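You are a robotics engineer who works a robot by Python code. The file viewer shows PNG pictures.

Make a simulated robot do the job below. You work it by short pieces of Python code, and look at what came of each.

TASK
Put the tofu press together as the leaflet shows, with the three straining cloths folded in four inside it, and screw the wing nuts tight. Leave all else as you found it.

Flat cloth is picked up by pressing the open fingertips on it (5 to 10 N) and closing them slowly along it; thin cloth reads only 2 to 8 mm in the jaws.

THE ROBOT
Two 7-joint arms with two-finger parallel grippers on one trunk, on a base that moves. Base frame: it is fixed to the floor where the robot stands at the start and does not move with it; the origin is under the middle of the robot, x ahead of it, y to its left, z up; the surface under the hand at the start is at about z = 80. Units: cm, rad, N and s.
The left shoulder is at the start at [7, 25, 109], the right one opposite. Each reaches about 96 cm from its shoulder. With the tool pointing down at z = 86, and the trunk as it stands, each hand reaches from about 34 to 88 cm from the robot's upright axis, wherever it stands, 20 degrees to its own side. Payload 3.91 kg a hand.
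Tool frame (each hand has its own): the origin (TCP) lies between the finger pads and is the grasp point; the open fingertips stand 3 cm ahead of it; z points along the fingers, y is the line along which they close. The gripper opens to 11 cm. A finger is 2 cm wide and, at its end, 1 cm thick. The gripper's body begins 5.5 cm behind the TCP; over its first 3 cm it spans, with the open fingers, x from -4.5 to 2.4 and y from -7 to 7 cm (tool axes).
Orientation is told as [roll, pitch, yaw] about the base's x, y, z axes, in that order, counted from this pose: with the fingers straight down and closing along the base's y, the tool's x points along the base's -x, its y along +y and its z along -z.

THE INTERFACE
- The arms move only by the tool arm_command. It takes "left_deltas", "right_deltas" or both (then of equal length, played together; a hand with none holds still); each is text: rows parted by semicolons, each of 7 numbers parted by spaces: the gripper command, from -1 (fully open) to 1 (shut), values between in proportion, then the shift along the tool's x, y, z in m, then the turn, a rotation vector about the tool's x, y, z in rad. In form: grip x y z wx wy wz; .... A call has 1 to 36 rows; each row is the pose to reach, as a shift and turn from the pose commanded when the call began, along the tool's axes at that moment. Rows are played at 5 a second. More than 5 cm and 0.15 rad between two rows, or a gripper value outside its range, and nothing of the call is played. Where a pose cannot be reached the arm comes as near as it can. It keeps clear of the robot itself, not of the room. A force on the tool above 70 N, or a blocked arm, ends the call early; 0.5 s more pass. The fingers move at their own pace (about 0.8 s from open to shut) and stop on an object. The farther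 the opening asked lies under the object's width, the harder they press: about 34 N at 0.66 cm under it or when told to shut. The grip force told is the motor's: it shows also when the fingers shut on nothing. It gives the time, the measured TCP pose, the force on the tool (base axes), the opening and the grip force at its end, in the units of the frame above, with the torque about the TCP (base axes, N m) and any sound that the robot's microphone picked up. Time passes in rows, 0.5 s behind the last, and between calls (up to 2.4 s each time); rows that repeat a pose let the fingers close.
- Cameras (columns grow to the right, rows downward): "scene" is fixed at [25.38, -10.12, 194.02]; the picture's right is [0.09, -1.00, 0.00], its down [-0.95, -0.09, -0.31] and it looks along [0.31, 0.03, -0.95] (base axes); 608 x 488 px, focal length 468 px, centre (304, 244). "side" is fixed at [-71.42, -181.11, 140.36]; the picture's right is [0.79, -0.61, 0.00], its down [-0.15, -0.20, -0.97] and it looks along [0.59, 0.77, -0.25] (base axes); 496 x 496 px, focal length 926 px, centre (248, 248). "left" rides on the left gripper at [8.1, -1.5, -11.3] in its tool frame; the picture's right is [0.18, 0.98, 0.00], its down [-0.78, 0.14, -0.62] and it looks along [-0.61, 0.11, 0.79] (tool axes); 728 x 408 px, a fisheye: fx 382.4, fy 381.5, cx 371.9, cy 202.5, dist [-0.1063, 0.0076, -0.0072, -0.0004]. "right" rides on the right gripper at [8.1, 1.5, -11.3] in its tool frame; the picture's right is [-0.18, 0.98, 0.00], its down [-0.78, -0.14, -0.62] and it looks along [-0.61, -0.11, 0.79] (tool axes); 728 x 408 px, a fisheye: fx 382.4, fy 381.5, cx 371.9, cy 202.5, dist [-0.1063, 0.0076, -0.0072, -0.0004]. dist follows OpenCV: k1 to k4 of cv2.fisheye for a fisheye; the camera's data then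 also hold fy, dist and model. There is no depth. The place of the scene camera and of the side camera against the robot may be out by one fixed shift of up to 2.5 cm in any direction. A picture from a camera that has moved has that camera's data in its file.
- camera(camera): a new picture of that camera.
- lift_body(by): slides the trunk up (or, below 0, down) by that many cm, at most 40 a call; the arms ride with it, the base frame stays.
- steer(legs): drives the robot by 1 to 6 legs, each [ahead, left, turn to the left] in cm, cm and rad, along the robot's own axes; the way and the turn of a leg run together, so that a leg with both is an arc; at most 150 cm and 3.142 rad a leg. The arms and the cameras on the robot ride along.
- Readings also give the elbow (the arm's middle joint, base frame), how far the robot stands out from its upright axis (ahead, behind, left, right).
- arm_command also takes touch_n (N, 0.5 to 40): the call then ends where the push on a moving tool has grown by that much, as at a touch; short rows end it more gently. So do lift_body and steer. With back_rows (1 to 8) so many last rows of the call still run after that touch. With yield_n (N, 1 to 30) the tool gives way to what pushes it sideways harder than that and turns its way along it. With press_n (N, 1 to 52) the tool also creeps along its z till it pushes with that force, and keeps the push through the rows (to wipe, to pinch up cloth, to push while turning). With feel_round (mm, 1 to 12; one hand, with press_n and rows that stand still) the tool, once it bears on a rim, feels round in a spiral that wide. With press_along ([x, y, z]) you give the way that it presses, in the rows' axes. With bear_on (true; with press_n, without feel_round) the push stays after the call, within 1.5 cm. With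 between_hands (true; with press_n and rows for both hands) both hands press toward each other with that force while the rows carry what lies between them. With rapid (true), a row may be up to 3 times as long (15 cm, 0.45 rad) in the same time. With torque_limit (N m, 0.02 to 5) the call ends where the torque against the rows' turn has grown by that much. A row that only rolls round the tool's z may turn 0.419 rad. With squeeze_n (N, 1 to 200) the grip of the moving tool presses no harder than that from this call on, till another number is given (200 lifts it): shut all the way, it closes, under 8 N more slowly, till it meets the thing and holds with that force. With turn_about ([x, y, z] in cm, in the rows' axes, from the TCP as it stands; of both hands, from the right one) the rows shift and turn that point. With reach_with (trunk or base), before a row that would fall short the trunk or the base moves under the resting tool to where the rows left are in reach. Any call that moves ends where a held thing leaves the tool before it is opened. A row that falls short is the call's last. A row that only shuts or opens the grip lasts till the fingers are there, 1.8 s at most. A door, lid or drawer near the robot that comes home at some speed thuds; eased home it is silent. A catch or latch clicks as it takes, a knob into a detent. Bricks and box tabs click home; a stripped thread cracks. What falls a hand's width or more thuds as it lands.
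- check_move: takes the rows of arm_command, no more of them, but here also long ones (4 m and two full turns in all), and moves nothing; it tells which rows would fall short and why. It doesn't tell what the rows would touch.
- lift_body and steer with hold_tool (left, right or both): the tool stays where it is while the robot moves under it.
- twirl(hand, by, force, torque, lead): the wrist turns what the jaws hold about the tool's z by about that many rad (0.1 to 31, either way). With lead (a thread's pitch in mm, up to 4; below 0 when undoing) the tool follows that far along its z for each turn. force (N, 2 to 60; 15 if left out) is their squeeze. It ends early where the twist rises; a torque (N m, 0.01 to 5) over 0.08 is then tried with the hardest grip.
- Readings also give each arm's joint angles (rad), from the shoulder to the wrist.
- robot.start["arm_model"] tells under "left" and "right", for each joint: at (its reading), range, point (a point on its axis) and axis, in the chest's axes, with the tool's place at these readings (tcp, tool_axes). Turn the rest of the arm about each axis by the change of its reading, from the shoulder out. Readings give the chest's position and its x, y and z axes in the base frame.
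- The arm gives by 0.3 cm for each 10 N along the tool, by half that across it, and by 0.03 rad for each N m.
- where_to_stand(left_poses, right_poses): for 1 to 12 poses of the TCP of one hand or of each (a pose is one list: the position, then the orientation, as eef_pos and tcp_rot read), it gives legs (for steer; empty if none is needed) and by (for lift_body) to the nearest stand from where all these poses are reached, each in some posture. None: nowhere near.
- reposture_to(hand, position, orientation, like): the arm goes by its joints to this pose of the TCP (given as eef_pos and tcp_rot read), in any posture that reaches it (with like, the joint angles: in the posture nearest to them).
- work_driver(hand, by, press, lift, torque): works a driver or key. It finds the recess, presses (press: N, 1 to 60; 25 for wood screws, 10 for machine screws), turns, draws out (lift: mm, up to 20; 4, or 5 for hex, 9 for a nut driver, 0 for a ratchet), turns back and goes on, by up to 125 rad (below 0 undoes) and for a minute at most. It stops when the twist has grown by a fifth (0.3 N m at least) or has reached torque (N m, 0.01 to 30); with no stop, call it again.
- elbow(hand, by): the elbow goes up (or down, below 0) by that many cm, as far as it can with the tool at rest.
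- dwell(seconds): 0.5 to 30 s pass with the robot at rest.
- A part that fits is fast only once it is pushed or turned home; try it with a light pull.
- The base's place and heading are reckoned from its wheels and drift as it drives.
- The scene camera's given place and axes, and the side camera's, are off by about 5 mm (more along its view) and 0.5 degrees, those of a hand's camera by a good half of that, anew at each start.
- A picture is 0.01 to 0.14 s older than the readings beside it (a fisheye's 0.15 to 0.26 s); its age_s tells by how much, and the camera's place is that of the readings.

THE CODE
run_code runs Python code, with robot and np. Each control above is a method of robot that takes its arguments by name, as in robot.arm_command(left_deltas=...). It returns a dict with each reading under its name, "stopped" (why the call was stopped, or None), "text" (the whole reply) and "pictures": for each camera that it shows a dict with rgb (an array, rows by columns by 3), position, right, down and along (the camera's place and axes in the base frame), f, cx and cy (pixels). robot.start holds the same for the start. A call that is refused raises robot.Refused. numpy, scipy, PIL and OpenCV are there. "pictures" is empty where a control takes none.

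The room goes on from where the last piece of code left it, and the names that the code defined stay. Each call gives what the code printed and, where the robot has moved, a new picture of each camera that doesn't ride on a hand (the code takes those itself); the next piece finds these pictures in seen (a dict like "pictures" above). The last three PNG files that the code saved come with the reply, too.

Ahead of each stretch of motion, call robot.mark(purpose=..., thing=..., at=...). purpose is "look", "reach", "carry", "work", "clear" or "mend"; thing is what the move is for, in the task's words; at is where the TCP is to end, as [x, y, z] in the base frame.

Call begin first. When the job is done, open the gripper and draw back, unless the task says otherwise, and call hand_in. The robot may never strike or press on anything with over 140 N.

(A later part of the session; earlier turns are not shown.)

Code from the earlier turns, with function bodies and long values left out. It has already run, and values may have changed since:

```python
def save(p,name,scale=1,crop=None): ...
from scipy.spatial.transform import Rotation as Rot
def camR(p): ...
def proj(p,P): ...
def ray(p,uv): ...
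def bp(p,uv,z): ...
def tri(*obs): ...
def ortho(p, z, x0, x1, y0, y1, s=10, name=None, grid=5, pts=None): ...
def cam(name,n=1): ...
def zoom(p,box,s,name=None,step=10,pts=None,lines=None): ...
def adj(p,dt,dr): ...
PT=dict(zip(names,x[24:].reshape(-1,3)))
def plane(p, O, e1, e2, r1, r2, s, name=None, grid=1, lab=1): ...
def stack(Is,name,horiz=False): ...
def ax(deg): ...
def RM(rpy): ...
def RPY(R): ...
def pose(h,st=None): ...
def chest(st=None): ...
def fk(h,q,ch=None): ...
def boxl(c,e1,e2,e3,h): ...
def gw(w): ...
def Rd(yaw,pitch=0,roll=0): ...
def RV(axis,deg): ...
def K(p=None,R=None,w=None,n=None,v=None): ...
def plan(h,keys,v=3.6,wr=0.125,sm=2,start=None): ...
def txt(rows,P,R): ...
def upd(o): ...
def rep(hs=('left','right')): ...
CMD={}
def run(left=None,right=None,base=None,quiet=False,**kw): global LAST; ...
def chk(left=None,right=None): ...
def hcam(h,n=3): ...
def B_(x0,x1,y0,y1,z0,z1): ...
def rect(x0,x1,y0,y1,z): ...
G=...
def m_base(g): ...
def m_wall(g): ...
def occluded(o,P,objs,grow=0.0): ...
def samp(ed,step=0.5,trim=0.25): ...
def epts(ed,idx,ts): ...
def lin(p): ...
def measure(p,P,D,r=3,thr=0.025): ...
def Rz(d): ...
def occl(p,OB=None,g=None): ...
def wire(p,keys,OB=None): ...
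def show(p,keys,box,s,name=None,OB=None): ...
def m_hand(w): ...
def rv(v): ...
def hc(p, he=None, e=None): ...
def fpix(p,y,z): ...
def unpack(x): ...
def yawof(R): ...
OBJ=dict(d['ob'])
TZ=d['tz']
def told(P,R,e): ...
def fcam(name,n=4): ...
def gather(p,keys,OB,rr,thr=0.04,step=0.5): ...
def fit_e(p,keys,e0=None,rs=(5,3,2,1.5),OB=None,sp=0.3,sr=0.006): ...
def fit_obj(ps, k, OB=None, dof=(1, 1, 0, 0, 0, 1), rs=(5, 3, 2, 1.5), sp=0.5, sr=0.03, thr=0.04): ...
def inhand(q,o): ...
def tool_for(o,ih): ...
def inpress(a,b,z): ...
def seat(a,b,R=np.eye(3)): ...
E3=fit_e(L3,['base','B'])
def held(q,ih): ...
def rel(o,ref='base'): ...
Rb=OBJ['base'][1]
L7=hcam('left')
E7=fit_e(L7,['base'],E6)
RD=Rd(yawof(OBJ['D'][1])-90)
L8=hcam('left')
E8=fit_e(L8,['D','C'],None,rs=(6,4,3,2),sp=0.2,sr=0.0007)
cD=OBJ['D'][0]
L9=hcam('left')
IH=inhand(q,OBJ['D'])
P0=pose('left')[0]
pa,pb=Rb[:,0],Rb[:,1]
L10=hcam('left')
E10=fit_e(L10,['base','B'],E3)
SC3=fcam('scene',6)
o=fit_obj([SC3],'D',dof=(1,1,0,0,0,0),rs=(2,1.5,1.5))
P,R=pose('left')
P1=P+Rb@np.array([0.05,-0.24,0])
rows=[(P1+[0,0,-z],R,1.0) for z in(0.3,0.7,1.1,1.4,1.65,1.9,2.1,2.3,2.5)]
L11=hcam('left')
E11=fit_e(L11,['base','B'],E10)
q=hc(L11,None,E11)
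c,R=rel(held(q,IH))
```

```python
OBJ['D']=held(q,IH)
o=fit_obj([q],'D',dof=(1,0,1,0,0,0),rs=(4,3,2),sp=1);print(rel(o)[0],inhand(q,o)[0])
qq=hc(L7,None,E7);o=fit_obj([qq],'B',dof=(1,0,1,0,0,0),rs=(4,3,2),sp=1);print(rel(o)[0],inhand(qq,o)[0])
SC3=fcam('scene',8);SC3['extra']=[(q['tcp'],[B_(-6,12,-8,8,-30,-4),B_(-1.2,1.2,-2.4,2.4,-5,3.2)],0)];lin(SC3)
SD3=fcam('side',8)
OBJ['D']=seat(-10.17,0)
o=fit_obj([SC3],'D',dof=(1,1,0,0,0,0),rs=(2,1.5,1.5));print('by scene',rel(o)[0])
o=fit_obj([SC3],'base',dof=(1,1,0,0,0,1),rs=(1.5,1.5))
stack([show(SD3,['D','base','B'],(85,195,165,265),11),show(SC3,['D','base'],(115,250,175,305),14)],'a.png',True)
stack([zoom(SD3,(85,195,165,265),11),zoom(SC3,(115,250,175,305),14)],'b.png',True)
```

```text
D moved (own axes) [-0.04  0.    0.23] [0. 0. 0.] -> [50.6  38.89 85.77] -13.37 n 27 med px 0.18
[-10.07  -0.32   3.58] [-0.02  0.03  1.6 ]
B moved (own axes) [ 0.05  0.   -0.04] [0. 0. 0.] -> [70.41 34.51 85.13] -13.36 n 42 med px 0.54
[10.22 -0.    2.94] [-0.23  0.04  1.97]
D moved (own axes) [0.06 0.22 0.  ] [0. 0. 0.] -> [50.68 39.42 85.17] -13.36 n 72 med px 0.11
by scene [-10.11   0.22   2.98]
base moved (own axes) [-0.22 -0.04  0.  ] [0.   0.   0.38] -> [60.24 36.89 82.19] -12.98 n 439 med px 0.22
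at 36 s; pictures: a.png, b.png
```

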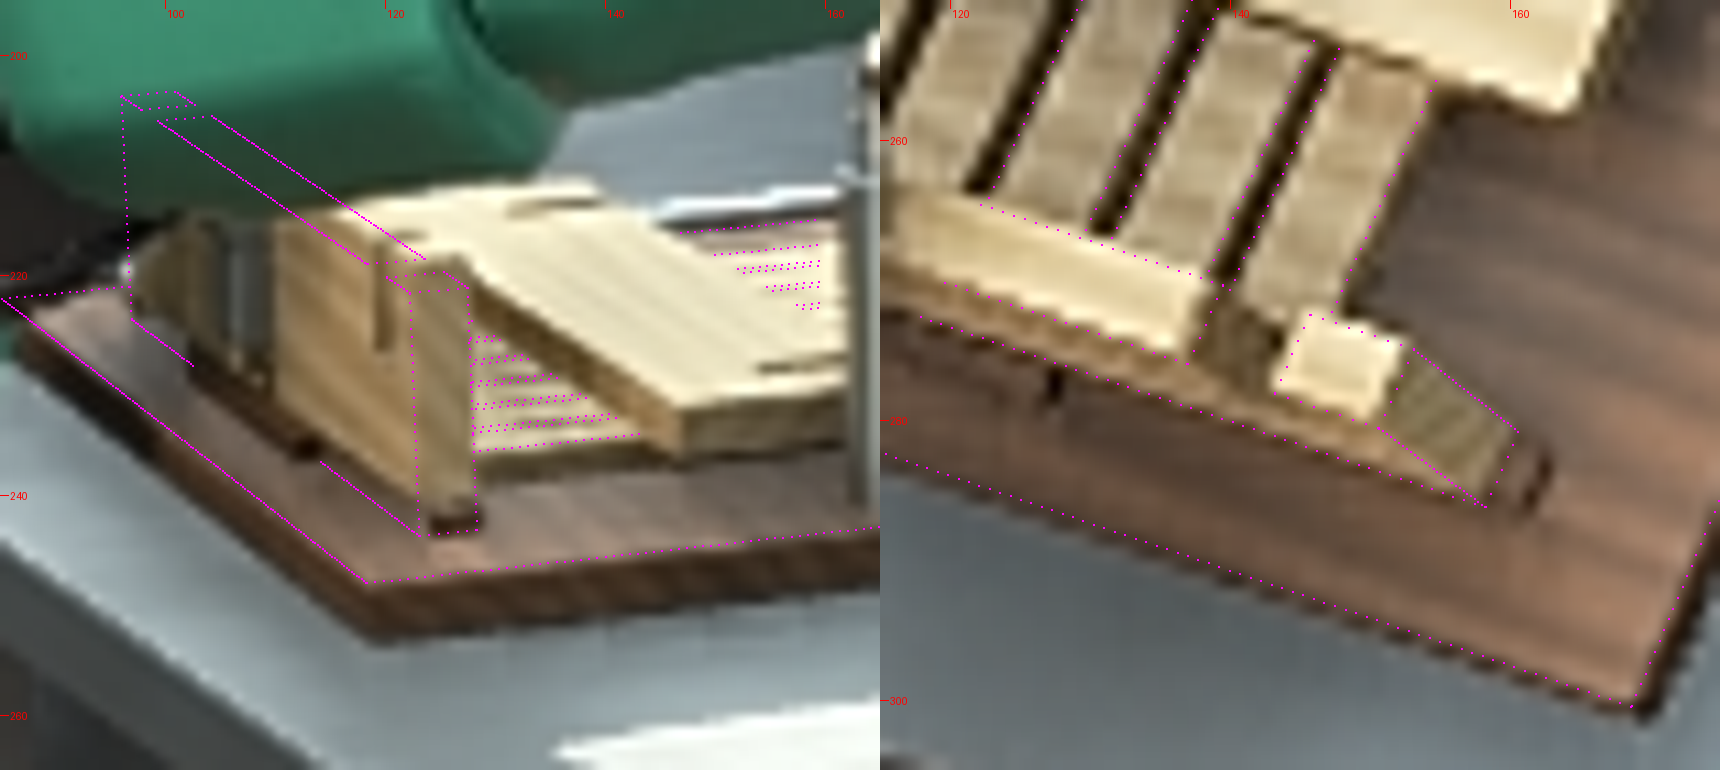

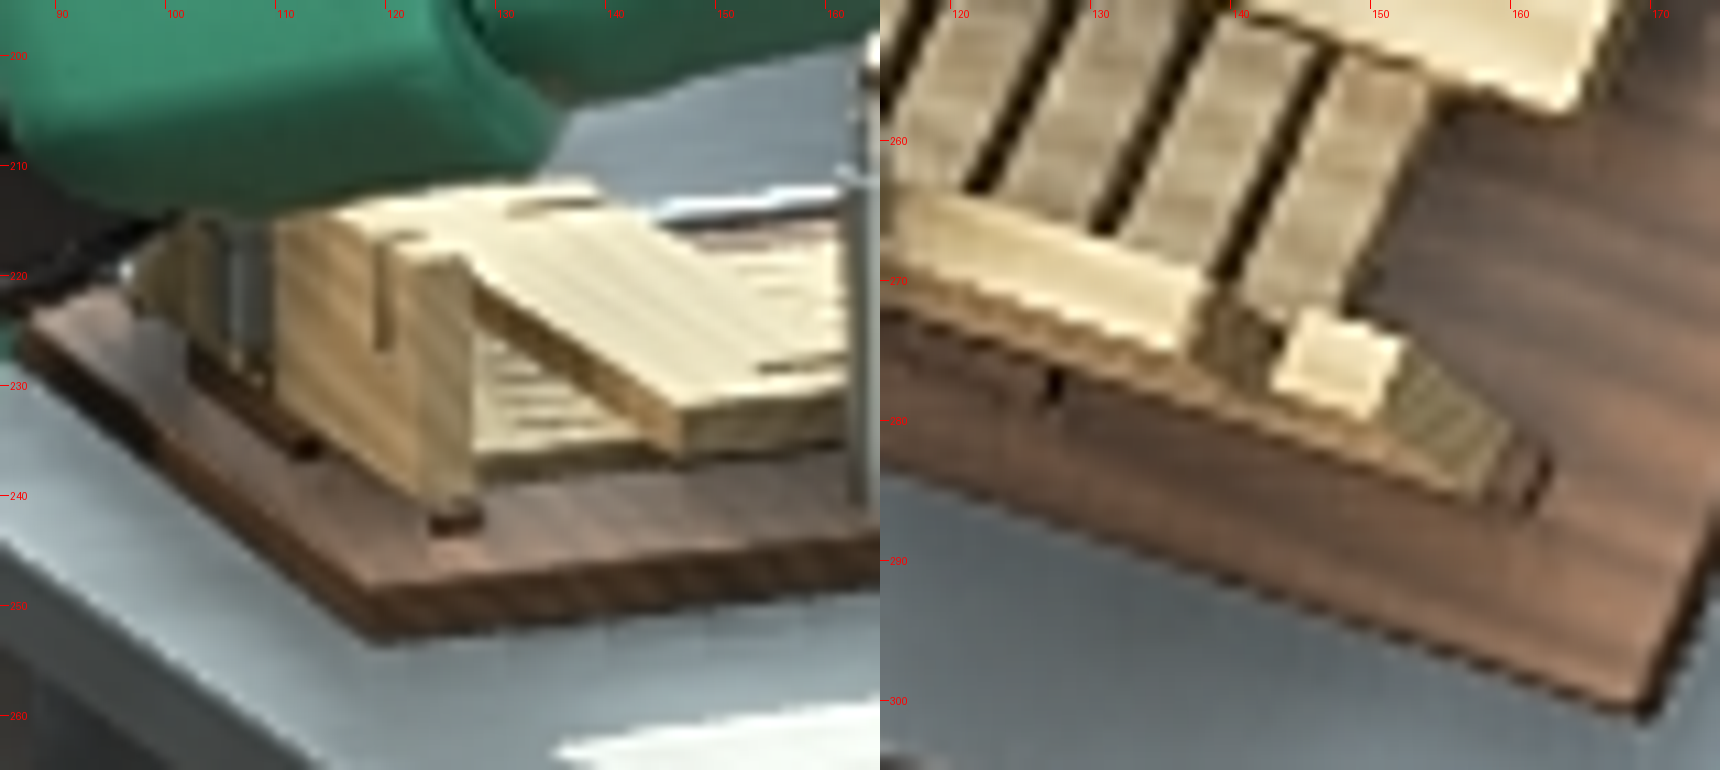

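```python
def sfit(k,ps,**kw):
    OBJ[k]=fit_obj(ps,k,**kw);return OBJ[k]
oldb=OBJ['base'];relB=rel(OBJ['B']);relA=rel(OBJ['A'])
def setrel(k,r): c,R=OBJ['base'];OBJ[k]=(c+R@r[0],R@r[1])
SC3['extra'].append((q['tcp'],[B_(-6,40,-30,8,-30,-4)],0))
for i in range(2):
    sfit('base',[SC3],rs=(1.5,1.5));setrel('B',relB);setrel('A',relA)
OBJ['base']=(OBJ['base'][0]-Rb@np.array([0.05,-0.02,0]),OBJ['base'][1]);setrel('B',relB);setrel('A',relA)
Rb=OBJ['base'][1]
E11=fit_e(L11,['base'],E3);q=hc(L11,None,E11)
OBJ['D']=held(q,(IH[0]*[1,0.5,0]+[0,0,1.6],IH[1]));print(rel(OBJ['D'])[0])
SD3['extra']=[((np.array([50.5,39,0]),Rb),[B_(-3,3,-1.5,20,80,120)],0)];lin(SD3)
o=fit_obj([q,SC3,SD3],'D',dof=(1,1,1,1,0,1),rs=(2,1.5,1.5));c,R=rel(o);print(c,np.degrees(Rot.from_matrix(R).as_rotvec()))
OBJ['D']=o
stack([show(q,['base','B','D'],(250,0,728,280),2),show(SC3,['D','base','B'],(40,150,220,310),4)],'a.png',True)
stack([show(SD3,['D','base','B'],(85,195,165,265),11),show(SC3,['D','base'],(115,250,175,305),14)],'b.png',True)
```

```text
base moved (own axes) [-0.22 -0.04  0.  ] [0.   0.   0.38] -> [60.24 36.89 82.19] -12.98 n 439 med px 0.22
base moved (own axes) [-0.08  0.01  0.  ] [ 0.    0.   -0.12] -> [60.17 36.91 82.19] -13.1 n 436 med px 0.17
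e [-0.27 -0.05 -0.09] [0.19 0.36 0.21] n 262 med px 0.25
[-10.07  -0.34   3.57]
D moved (own axes) [0.02 0.26 0.12] [-0.6   0.    0.45] -> [50.31 39.14 85.88] -12.48 n 160 med px 0.36
[-10.05  -0.08   3.69] [-0.78  0.12  0.62]
at 36 s; pictures: a.png, b.png
```

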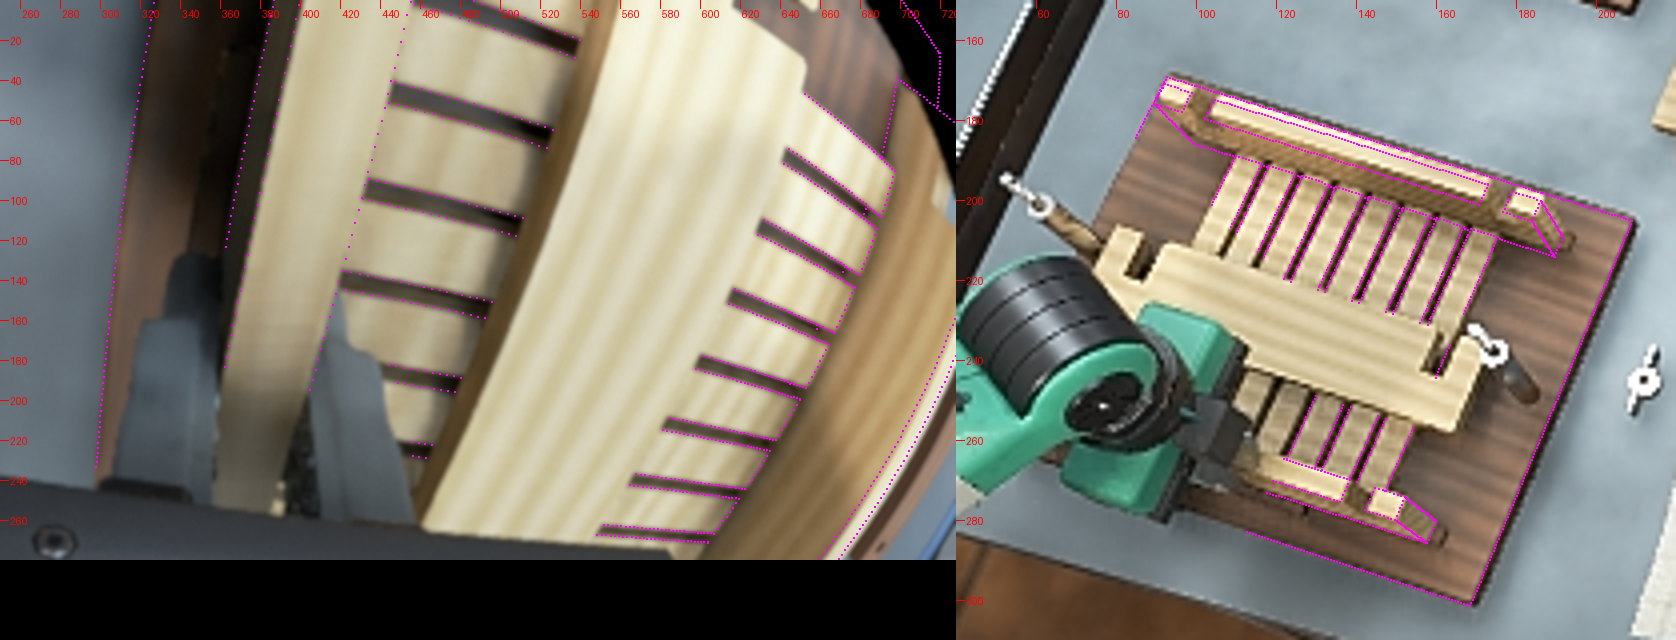

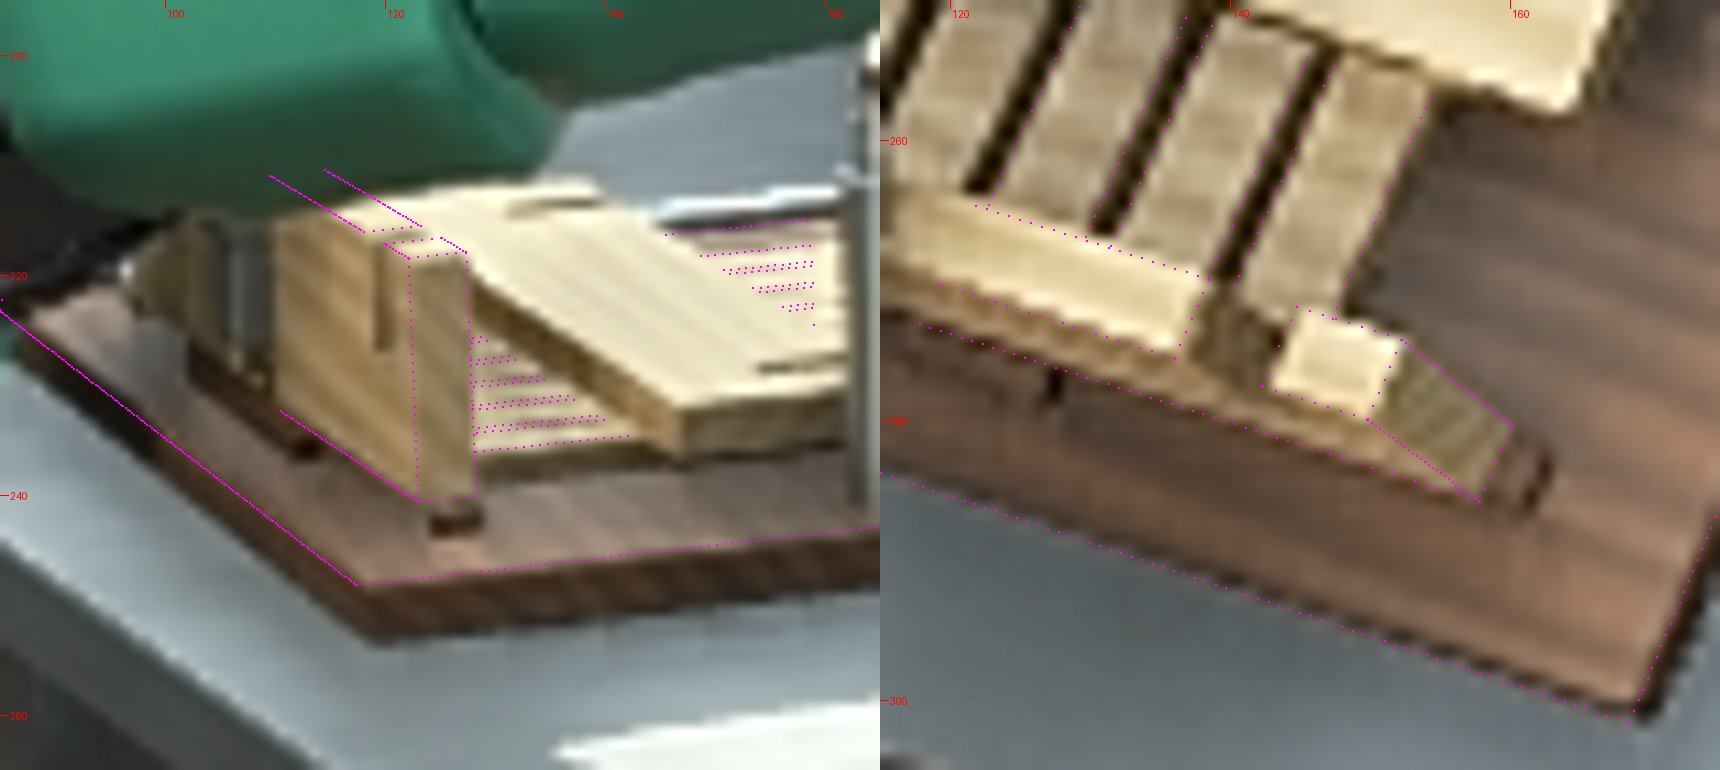

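```python
OBJ['base']=oldb;Rb=oldb[1];setrel('B',relB);setrel('A',relA)
P,R=pose('left')
run(left=[(P+[0,0,-z],R,1.0) for z in(0.15,0.3,0.3,0.3)])
```

```text
["left joints allow a turn about the tool's z of: [1.92, -4.014]"]
t 36.8 rows 4
left p [50.47 38.97 87.26] rpy [   0.2   -0.9 -103.2] F [1.6, 0.2, 2.3] T [-0.36, 0.17, -0.01] w 1.37 gf 34.0 q [ 1.62  1.25 -1.69  1.99  1.56 -1.48 -1.07]
at 37 s; pictures: scene, side
```

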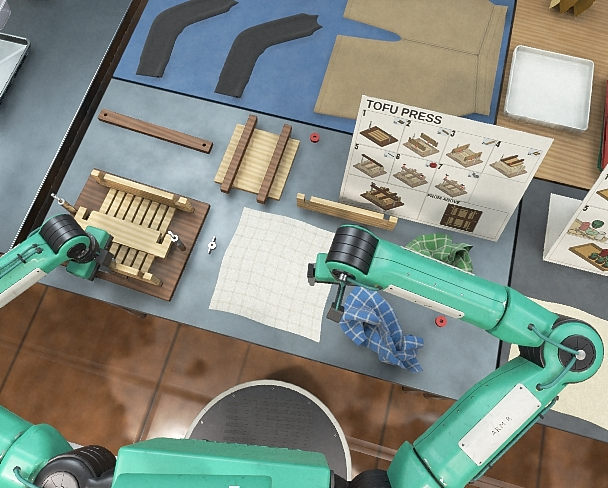

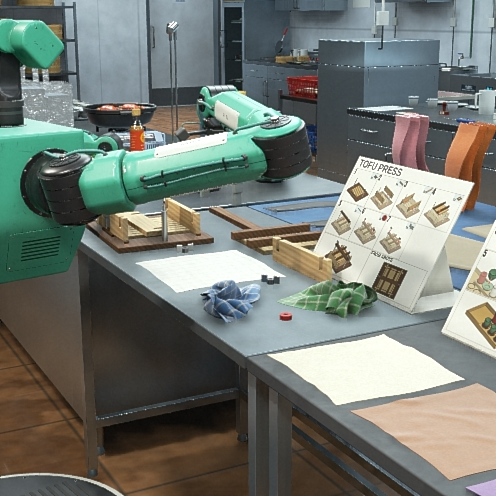

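```python
Pc,Rc,_=CMD['left'];P1=Pc+Rb@np.array([-0.04,0.2,0])
run(left=[(P1+[0,0,z],Rc,1.0) for z in(0.25,0.1,-0.1,-0.3,-0.5,-0.7)],base={'left':(Pc,Rc)},touch_n=5)
L11=hcam('left');E11=fit_e(L11,['base','B'],E3);q=hc(L11,None,E11);c,R=rel(held(q,(IH[0]*[1,0.5,0]+[0,0,1.65],IH[1])));print(c,np.degrees(Rot.from_matrix(R).as_rotvec()))
```

```text
["left joints allow a turn about the tool's z of: [1.92, -4.014]"]
t 38.2 rows 6
left p [50.51 39.13 86.7 ] rpy [   0.1    0.1 -103.3] F [1.4, 0.1, 4.1] T [0.24, -0.01, 0.06] w 1.37 gf 33.6 q [ 1.61  1.25 -1.7   1.99  1.54 -1.48 -1.06]
e [ 0.05 -0.05  0.04] [-0.03  0.68 -0.31] n 268 med px 0.43
[-10.13  -0.17   2.91] [-0.07  0.37 -0.2 ]
at 38 s; pictures: scene, side
```

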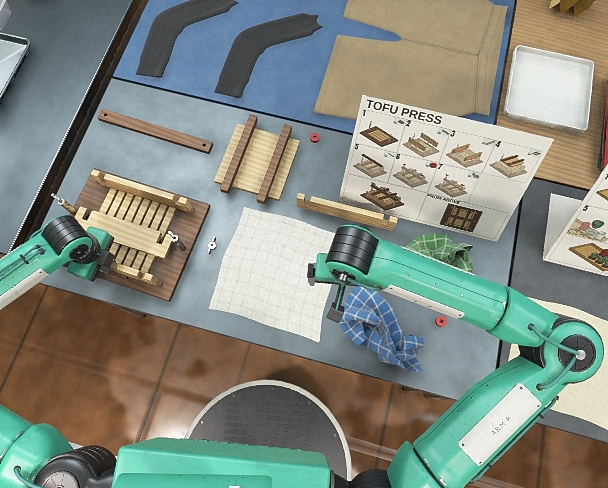

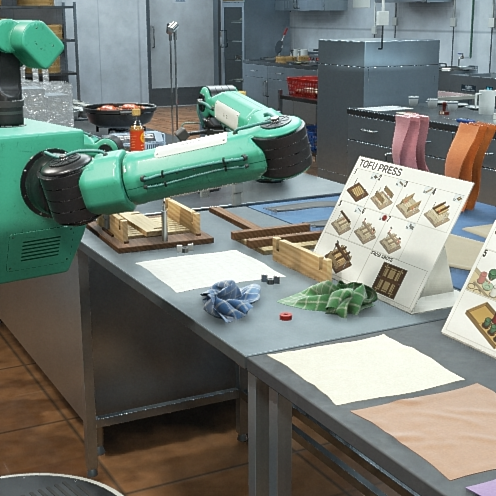

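```python
OBJ['D']=seat(-10.14,-0.03)
P0,R=pose('left');cA=OBJ['A'][0];RA=Rd(-103.5)
robot.mark(purpose='mend',thing='fallen cross wall of the tofu press',at=[59.4,37.3,86.5])
run(left=[(P0,R,gw(3.5))]*2+plan('left',[K(P0+[0,0,6]),K([54,38.4,94.5],w=4.5),K([cA[0],cA[1],92.5],RA,8.5)],start=(P0,R,gw(3.5))))
L12=hcam('left');E12=fit_e(L12,['base','B','D'],E3*0);q=hc(L12,None,E12)
sfit('A',[q],dof=(0,1,1,1,0,0));print(rel(OBJ['A']))
SC3=fcam('scene',6);SC3['extra']=[(q['tcp'],[B_(-6,12,-8,8,-30,-4),B_(-1.2,1.2,-6,6,-5,3.2)],0)];lin(SC3)
show(q,['base','B','D','A'],(60,0,728,280),2.2,'a.png')
```

```text
["left joints allow a turn about the tool's z of: [1.745, -4.014]"]
t 41.1 rows 9
left p [59.37 37.31 92.29] rpy [  -0.2   -0.3 -103.4] F [0.2, -0.5, 0.0] T [0.07, 0.04, 0.01] w 8.51 gf 0.0 q [ 1.7   1.04 -1.66  1.71  1.64 -1.58 -1.14]
e [-0.06  0.06 -0.36] [-0.57  0.19  0.12] n 380 med px 0.39
A moved (own axes) [ 0.    0.01 -0.13] [-0.22  0.    0.  ] -> [59.31 37.34 83.94] 0.0 n 55 med px 0.24
(array([-1.24,  0.19,  1.75]), array([[ 0.  , -0.01,  1.  ],
       [ 0.  ,  1.  ,  0.01],
       [-1.  ,  0.  ,  0.  ]]))
at 41 s; pictures: scene, side, a.png
```

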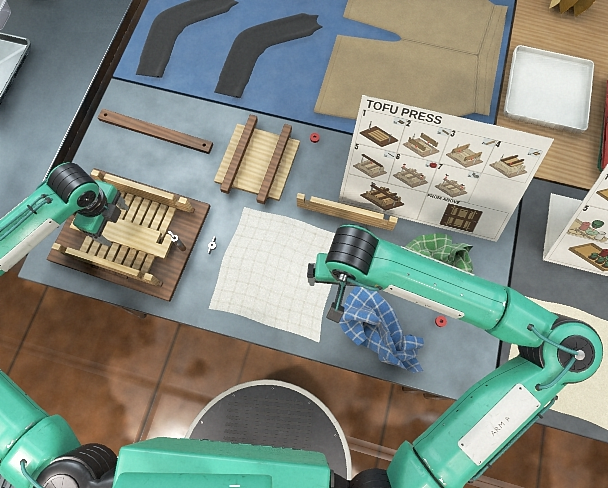

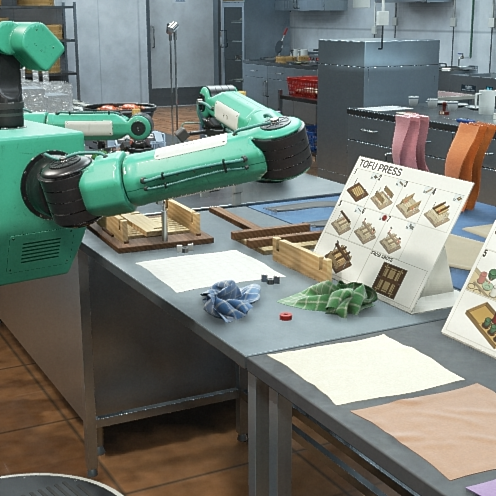

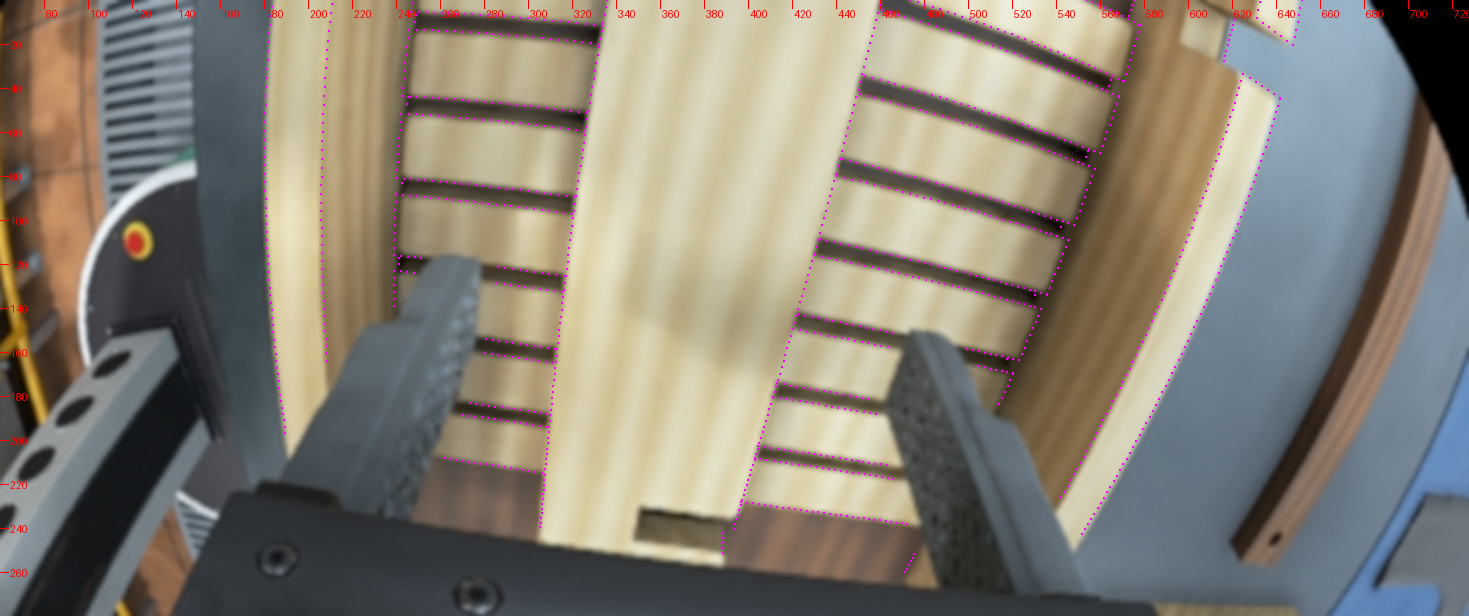

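```python
cA=OBJ['A'][0]
P=np.array([cA[0]+.04,cA[1]-.04,86.6]);R=Rd(-103.7)
run(left=plan('left',[K(P,R,7.6,v=2.0)])+[(P,R,1.0)]*3)
L13=hcam('left');E13=fit_e(L13,['base','B','D'],E12*0.5);q=hc(L13,None,E13)
sfit('A',[q],dof=(0,0,1,1,0,0));IH=inhand(q,OBJ['A']);print(IH[0],IH[1].round(3))
HL=Rd(-10,0,-45);HP_=np.array([53,6,101.]);wA=(HP_+HL@IH[0],HL@IH[1])
# right tool: z along the notches' way, camera toward the robot
def grasp_wall(w,s,depth,camdir):
    c,R=w;z=R[:,2];x=R[:,1]*np.sign(R[:,1]@camdir);y=np.cross(z,x)
    return c+x*s+z*(-G['wh']/2+depth),np.stack([x,y,z],1)
PR,RR=grasp_wall(wA,6.3,1.0,np.array([-1,0,0]));print(PR,np.degrees(RPY(RR)))
P0,R=pose('left')
chk(left=[(P0+[0,0,13],R),(HP_,HL)],right=[(PR-9*RR[:,2],RR),(PR-9*RR[:,2],RR)])
pr=inpress(-6.3,-10.15,G['wh']-1)
chk(right=[(PR,RR),(pr+[0,0,12],Rd(-13.4)),(pr,Rd(-13.4)),(pr+[0,0,12],Rd(-13.4)),([70,-17.8,96],Rd(-100.5)),([70,-17.8,85],Rd(-100.5)),([55,-3,101],Rd(-10,0,90))])
```

```text
["left joints allow a turn about the tool's z of: [1.745, -4.014]"]
t 43.7 rows 8
left p [59.37 37.33 86.57] rpy [   0.1    0.3 -103.9] F [0.3, -0.1, 0.8] T [0.12, 0.04, 0.04] w 5.92 gf 34.5 q [ 1.6   1.04 -1.68  1.72  1.57 -1.49 -1.14]
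e [-0.04 -0.04 -0.27] [-0.51  0.25  0.08] n 276 med px 0.47
A moved (own axes) [0.   0.   0.02] [-0.09  0.    0.  ] -> [59.32 37.34 83.94] 0.0 n 32 med px 0.46
[ 0.06 -0.02  2.36] [[ 0.01  1.    0.02]
 [ 0.   -0.02  1.  ]
 [ 1.   -0.01 -0.  ]]
[ 46.23   4.01 100.83] [45.01  0.84 -9.54]
every row is in reach
every row is in reach
at 44 s; pictures: scene, side
```

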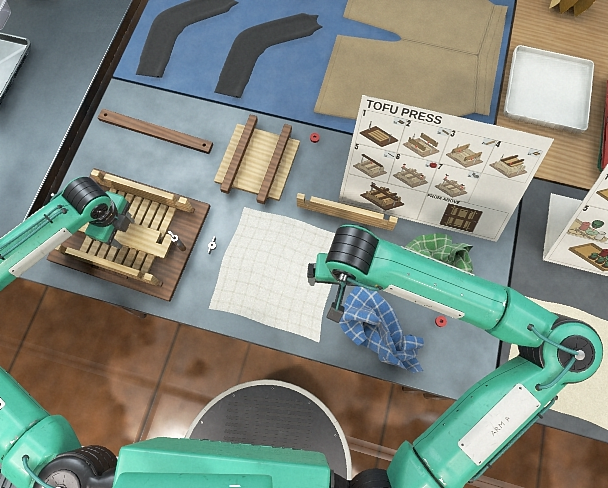

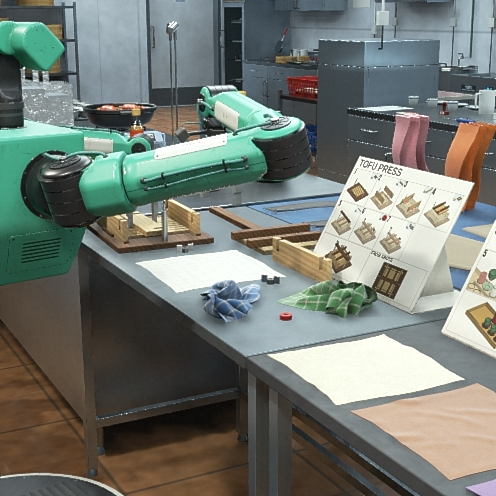

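```python
def boxpts(bxs,step=0.7):
    out=[]
    for b in bxs:
        g=[np.linspace(b[0][i],b[1][i],max(2,int((b[1][i]-b[0][i])/step)+1)) for i in range(3)]
        X=np.stack(np.meshgrid(*g,indexing='ij'),-1).reshape(-1,3)
        out.append(X[(np.isclose(X,b[0])|np.isclose(X,b[1])).any(1)])
    return np.vstack(out)
def handb(h,w):
    s=-1 if h=='left' else 1
    return m_hand(w)[0][1:]+[B_(-4.5,2.4,-7,7,-8.5,-5.5),B_(-5,4,-7,7,-13,-8.5),B_(-5,5,-5,5,-24,-13),B_(5.5,10.7,s*1.5-2.3,s*1.5+2.3,-15,-9.8),B_(3,8,s*1-1.2,s*1+1.2,-16,-11)]
def bdist(X,o,bxs):
    L=(X-o[0])@o[1];return min(np.linalg.norm(np.maximum(np.maximum(b[0]-L,L-b[1]),0),axis=1).min() for b in bxs)
def obst():
    e1=PT['lfTR']-PT['lfTL'];e1/=np.linalg.norm(e1);e2=PT['lfTR']-PT['lfBR'];e2/=np.linalg.norm(e2)
    o={'posts':(OBJ['base'],[B_(-.4,.4,s*14.8-.4,s*14.8+.4,0,12.5) for s in(-1,1)]+[B_(-.8,.8,s*14.8-.8,s*14.8+.8,0,8.3) for s in(-1,1)]),
       'leaflet':((PT['lfBR'],np.stack([e1,e2,np.cross(e1,e2)],1)),[B_(-42,0,0,30.2,-0.2,0.2)])}
    return o
def clear(rows,h,heldb=None,ih=None,walls='',other=None):
    ob=obst();ob.update({k:(OBJ[k],m_wall(G)[0]) for k in walls});res={}
    for i,(p,r,g) in enumerate(rows):
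        X=boxpts(handb(h,(1-g)*5.5),1.0)@r.T+p;parts={'hand':X}
        if heldb is not None: parts['held']=(boxpts(heldb)@ih[1].T+ih[0])@r.T+p
        if other is not None:
            p2,r2,g2=other[min(i,len(other)-1)];ob['otherhand']=((p2,r2),handb('left' if h=='right' else 'right',(1-g2)*5.5))
        for n,X in parts.items():
            dd={k:bdist(X,*v) for k,v in ob.items()};dd['table']=X[:,2].min()-TZ
            for k,v in dd.items():
                if v<res.get((n,k),(99,))[0]:res[(n,k)]=(round(float(v),1),i)
    print({'%s-%s'%k:v for k,v in res.items() if v[0]<5})
P0,R=pose('left')
rl=plan('left',[K(P0+[0,0,4],v=2),K(P0+[0,0,13.5]),K([57,26,102],Rd(-62)),K([54.5,14,102],Rd(-25,0,-15)),K(HP_,HL)],v=3.2,wr=0.115)
rr_=plan('right',[K(n=8),K(PR-9*RR[:,2],RR,4.5,n=len(rl)-10)])
clear(rl,'left',m_wall(G)[0],IH,'BD',rr_)
```

```text
{'hand-posts': (4.2, 0), 'hand-D': (4.6, 0), 'hand-table': (3.8, 0), 'held-posts': (0.9, 3), 'held-table': (3.6, 0)}
at 44 s; pictures: none, as the robot has not moved
```

```python
robot.mark(purpose='carry',thing='first cross wall, to turn it notches down',at=HP_.tolist())
run(left=rl,right=rr_)
L14=hcam('left');R1=hcam('right')
ql=hc(L14);OBJ['A']=held(ql,IH)
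sfit('A',[ql],dof=(1,0,1,1,0,0));IH2=inhand(ql,OBJ['A']);print(IH2[0])
qr=hc(R1);qr['extra']=[(ql['tcp'],m_hand(5.9)[0],0.3)]
stack([show(ql,['A'],(200,0,560,280),2.2),show(qr,['A'],(200,0,560,280),2.2)],'a.png',True)
```

```text
["left joints allow a turn about the tool's z of: [4.014, -2.618]", "right joints allow a turn about the tool's z of: [5.934, -1.396]"]
t 49.7 rows 25
left p [ 53.02   6.05 101.1 ] rpy [-44.9   0.1 -10.2] F [1.0, -0.2, -0.9] T [0.06, 0.08, -0.1] w 5.92 gf 34.3 q [ 1.61  0.77 -1.46  1.88  2.13 -1.07  0.84]
right p [ 45.18  -2.33 107.25] rpy [44.9  1.  -9.6] F [0.6, -0.3, -0.1] T [0.05, 0.06, 0.06] w 4.63 gf 0.1 q [ 1.68  0.76 -1.32  2.19 -1.36  1.   -1.49]
A moved (own axes) [ 0.11  0.   -0.04] [0.01 0.   0.  ] -> [52.65  4.3  99.39] -100.7 n 36 med px 0.18
[ 0.06 -0.06  2.48]
at 50 s; pictures: scene, side, a.png
```

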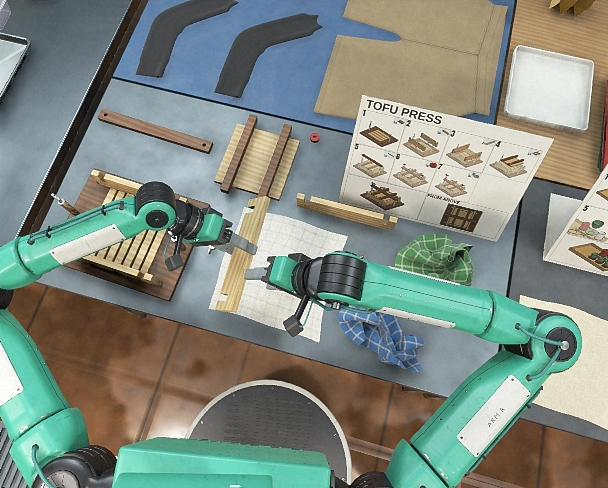

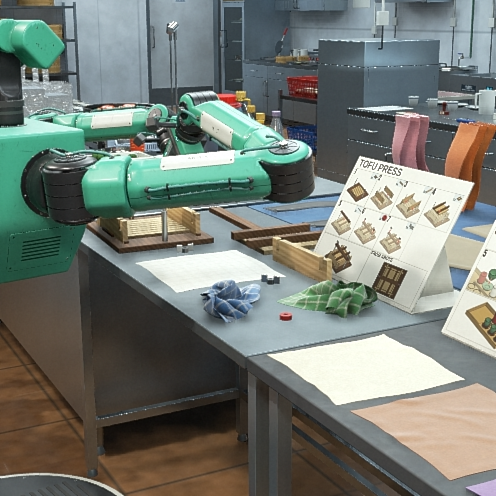

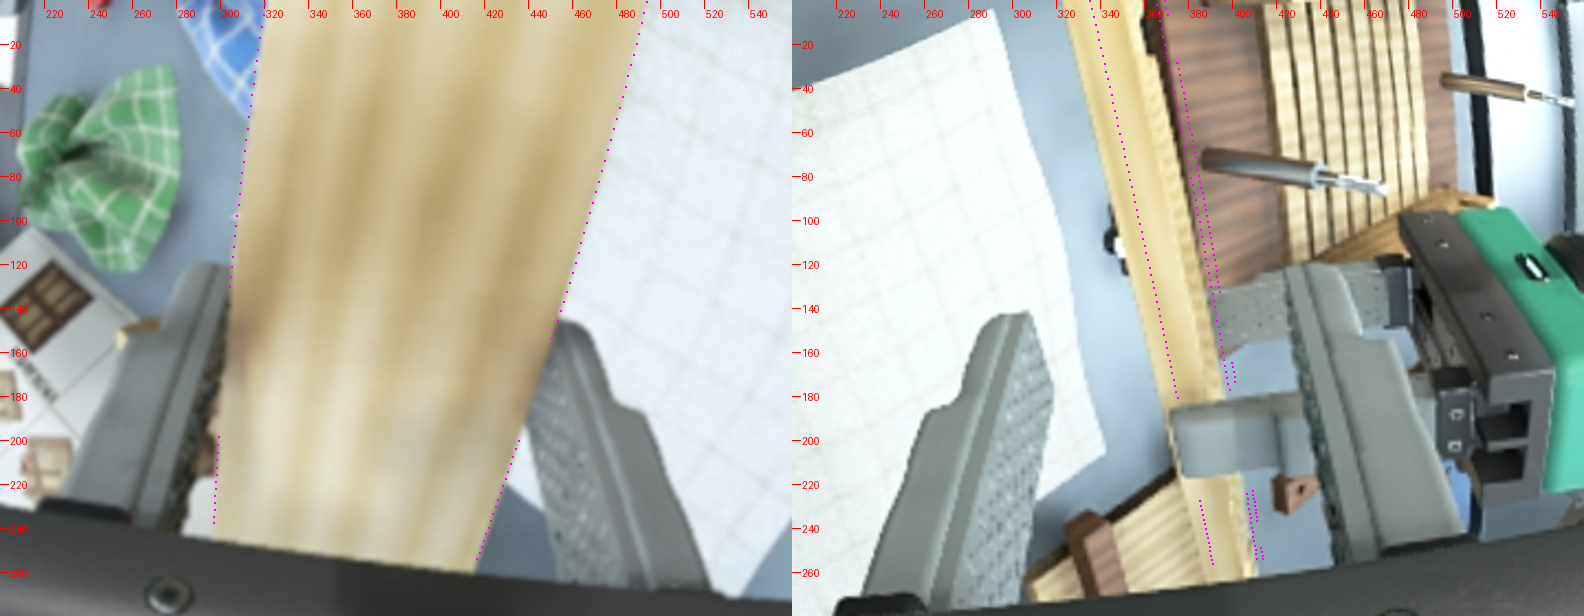

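```python
wl_=OBJ['A']
Rt=qr['tcp'][1]
OB=dict(OBJ);OB['A']=(wl_[0]-0.48*Rt[:,1],wl_[1]);lin(qr)
wr_=fit_obj([qr],'A',OB,dof=(1,0,1,0,1,1),rs=(3,2,1.5),sp=0.3,sr=0.01);OB['A']=wr_
print('in right tool',inhand(qr,wr_)[0],inhand(qr,wr_)[1].round(3))
show(qr,['A'],(290,0,460,280),4,'a.png',OB)
```

```text
A moved (own axes) [0.1  0.   0.87] [ 0.   -0.6  -0.65] -> [52.66  4.5  98.36] -99.79 n 71 med px 0.26
in right tool [-6.39 -0.55 11.86] [[-0.01  1.   -0.  ]
 [-1.   -0.01  0.01]
 [ 0.01  0.    1.  ]]
at 50 s; pictures: a.png
```

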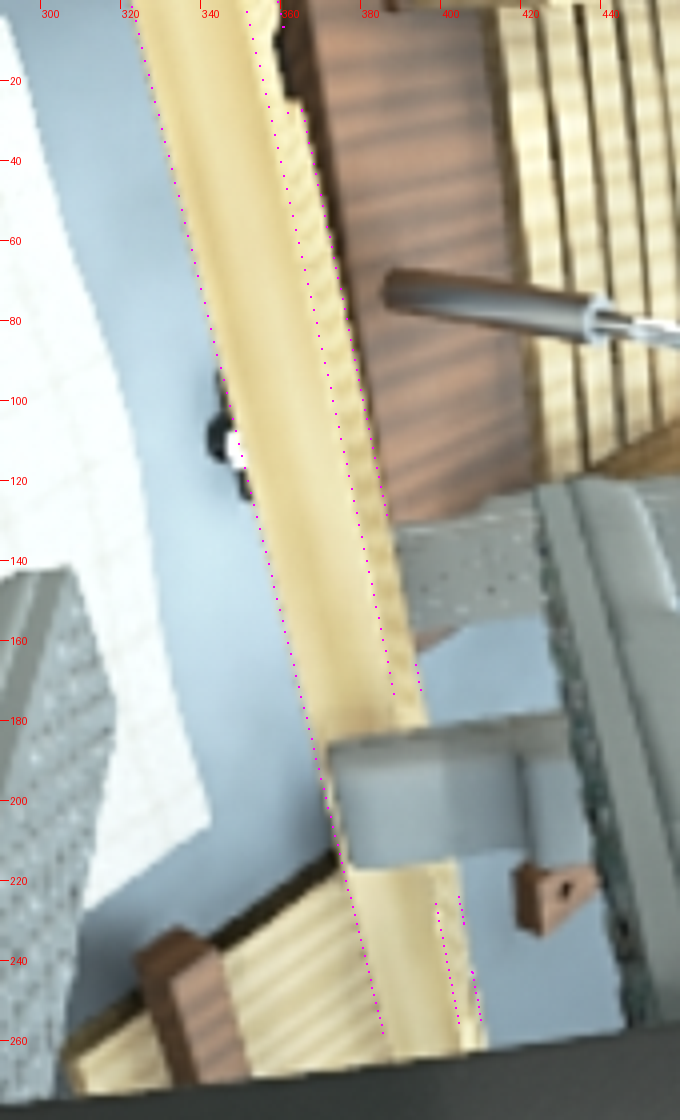

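```python
P,R=pose('right');P1=P+R@np.array([0,-0.49,9.2]);R1_=R@rv([0,0,-0.005])
robot.mark(purpose='reach',thing='first cross wall, by its plain edge',at=P1.round(1).tolist())
run(right=plan('right',[K(P+R@np.array([0,-0.49,4]),R1_,v=3),K(P1,R1_,3.2,v=2.2)]))
R2=hcam('right');qr=hc(R2);qr['extra']=[(ql['tcp'],m_hand(5.9)[0],0.3)];lin(qr)
G['wt']=0.705;G['wh']=6.0
OB['A']=(wr_[0]-0.6*R[:,2]+0.06*R[:,1],wr_[1])
wr_=fit_obj([qr],'A',OB,dof=(1,0,1,0,0,1),rs=(4,3,2),sp=0.3,sr=0.01);OB['A']=wr_
print('in right tool',inhand(qr,wr_)[0],inhand(qr,wr_)[1].round(3))
L15=hcam('left')
stack([show(qr,['A'],(260,0,480,280),3,None,OB),zoom(L15,(160,0,500,280),3)],'a.png',True)
```

```text
["right joints allow a turn about the tool's z of: [4.363, -1.571]"]
t 51.4 rows 6
right p [ 46.05   3.77 100.42] rpy [44.8  0.8 -9.5] F [0.5, -0.2, -0.2] T [0.03, 0.04, 0.05] w 3.31 gf 0.1 q [ 1.6   0.61 -1.45  2.15 -1.6   0.9  -1.38]
A moved (own axes) [0.14 0.   0.61] [ 0.    0.   -0.48] -> [52.66  4.46 98.3 ] -99.1 n 65 med px 0.47
in right tool [-6.43 -0.17  2.69] [[-0.01  1.   -0.  ]
 [-1.   -0.01  0.01]
 [ 0.01  0.    1.  ]]
at 51 s; pictures: scene, side, a.png
```

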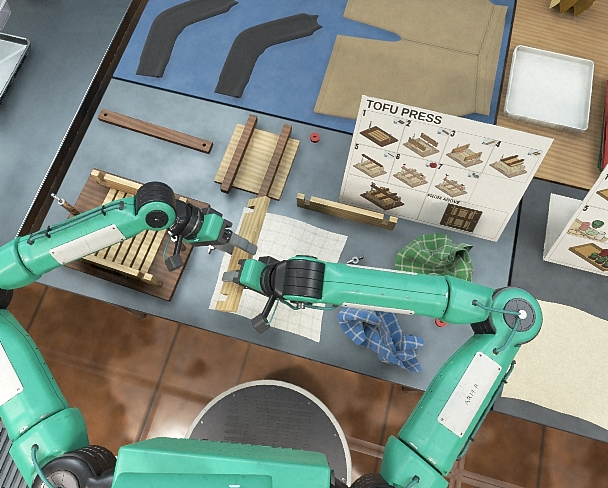

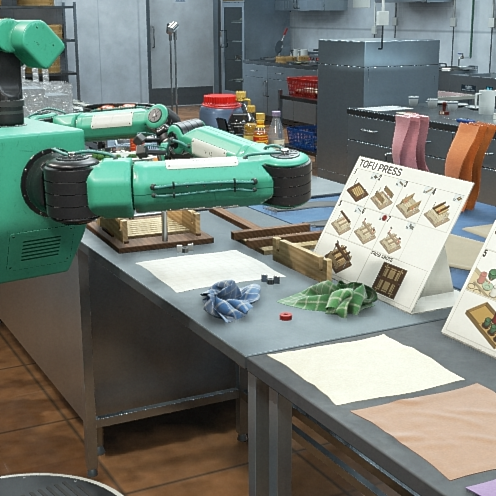

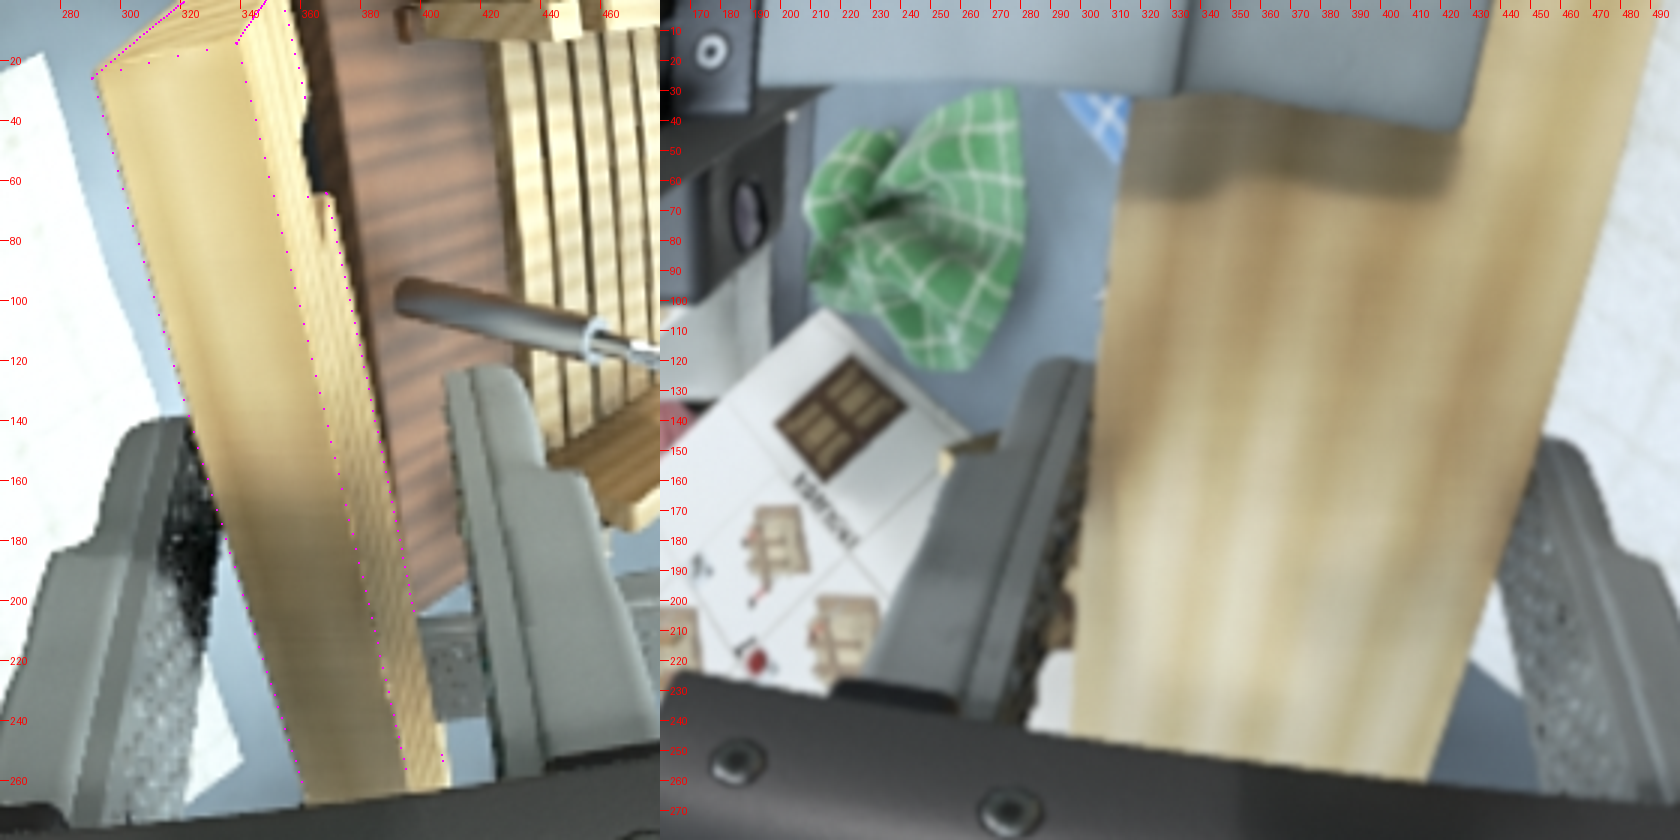

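```python
P,R=pose('right');P1=P+R@np.array([0,-0.14,0.5]);R1_=R@rv([0,0,0.008])
run(right=[(P1,R1_,gw(3.0))]+[(P1,R1_,1.0)]*3);rep(['left'])
```

```text
["right joints allow a turn about the tool's z of: [4.363, -1.571]"]
t 52.4 rows 4
right p [ 46.07   3.95 100.06] rpy [45.1  0.7 -9.3] F [0.7, -0.8, 2.3] T [0.13, -0.05, 0.12] w 1.37 gf 34.5 q [ 1.59  0.61 -1.45  2.15 -1.61  0.89 -1.38]
left p [ 52.98   6.09 101.06] rpy [-45.1  -0.1 -10.1] F [0.1, 0.2, -3.9] T [0.04, -0.09, -0.16] w 5.92 gf 34.2 q [ 1.6   0.77 -1.46  1.89  2.13 -1.06  0.84]
at 52 s; pictures: scene, side
```

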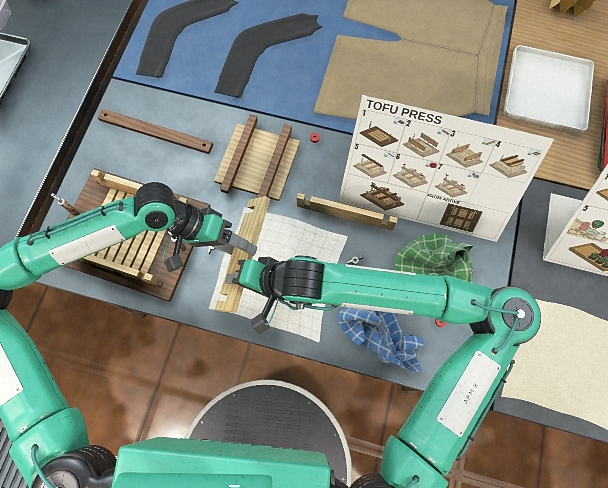

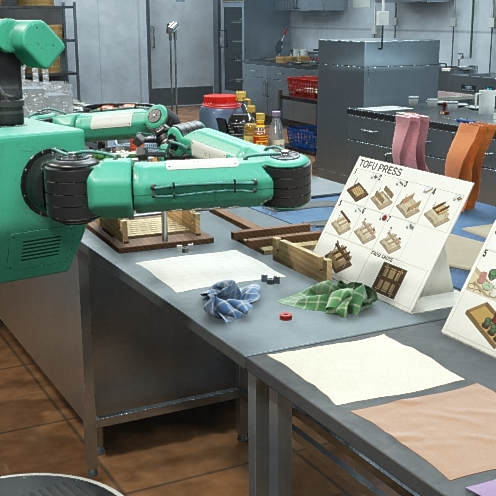

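```python
IHr=(np.array([-6.4,0,2.0]),np.array([[0,1,0],[-1,0,0],[0,0,1.]]))
def xseat(b): 
    return inpress(0,b,3.0),Rb@np.array([[0,-1,0],[-1,0,0],[0,0,-1.]])
Pt,Rt=tool_for(xseat(-10.15),IHr);print(Pt,np.degrees(RPY(Rt)))
P0,R=pose('left')
rl=[(P0,R,gw(7.8))]*2+plan('left',[K(P0-5*R[:,2],v=2.5),K([54,20,107]),K([52,48,106],Rd(-10,0,-50),4.5)],start=(P0,R,gw(7.8)))
rr_=plan('right',[K(n=7),K([49,15,103],Rd(-12,0,15),v=2.8),K(Pt+[0,-1,15.3],Rt,v=3),K(Pt+[0,0,12],v=3),K(Pt+[0,0,7],v=2.2)])
clear(rr_[6:],'right',m_wall(G)[0],IHr,'BD',rl[6:]);print(len(rl),len(rr_))
chk(left=rl);chk(right=rr_)
```

```text
[51.89 28.48 87.19] [  0.     0.   -13.36]
{'hand-D': (3.6, 14), 'held-posts': (2.8, 9), 'held-B': (1.0, 14), 'held-D': (1.0, 14)}
17 21
every row is in reach
right hand would fall short: row 12, 13, 14, 15, 16, 17, 18, 19, 20, 21 (row 12: the arm would meet the other arm; short by 1.4 cm and 0.052 rad; no clear posture reaches the last pose from here; it does with the base 10.0 cm ahead and 0.0 to the left and the trunk moved by 15.0; with reach_with the robot looks for a place from which the rows are in reach)
at 52 s; pictures: scene, side
```

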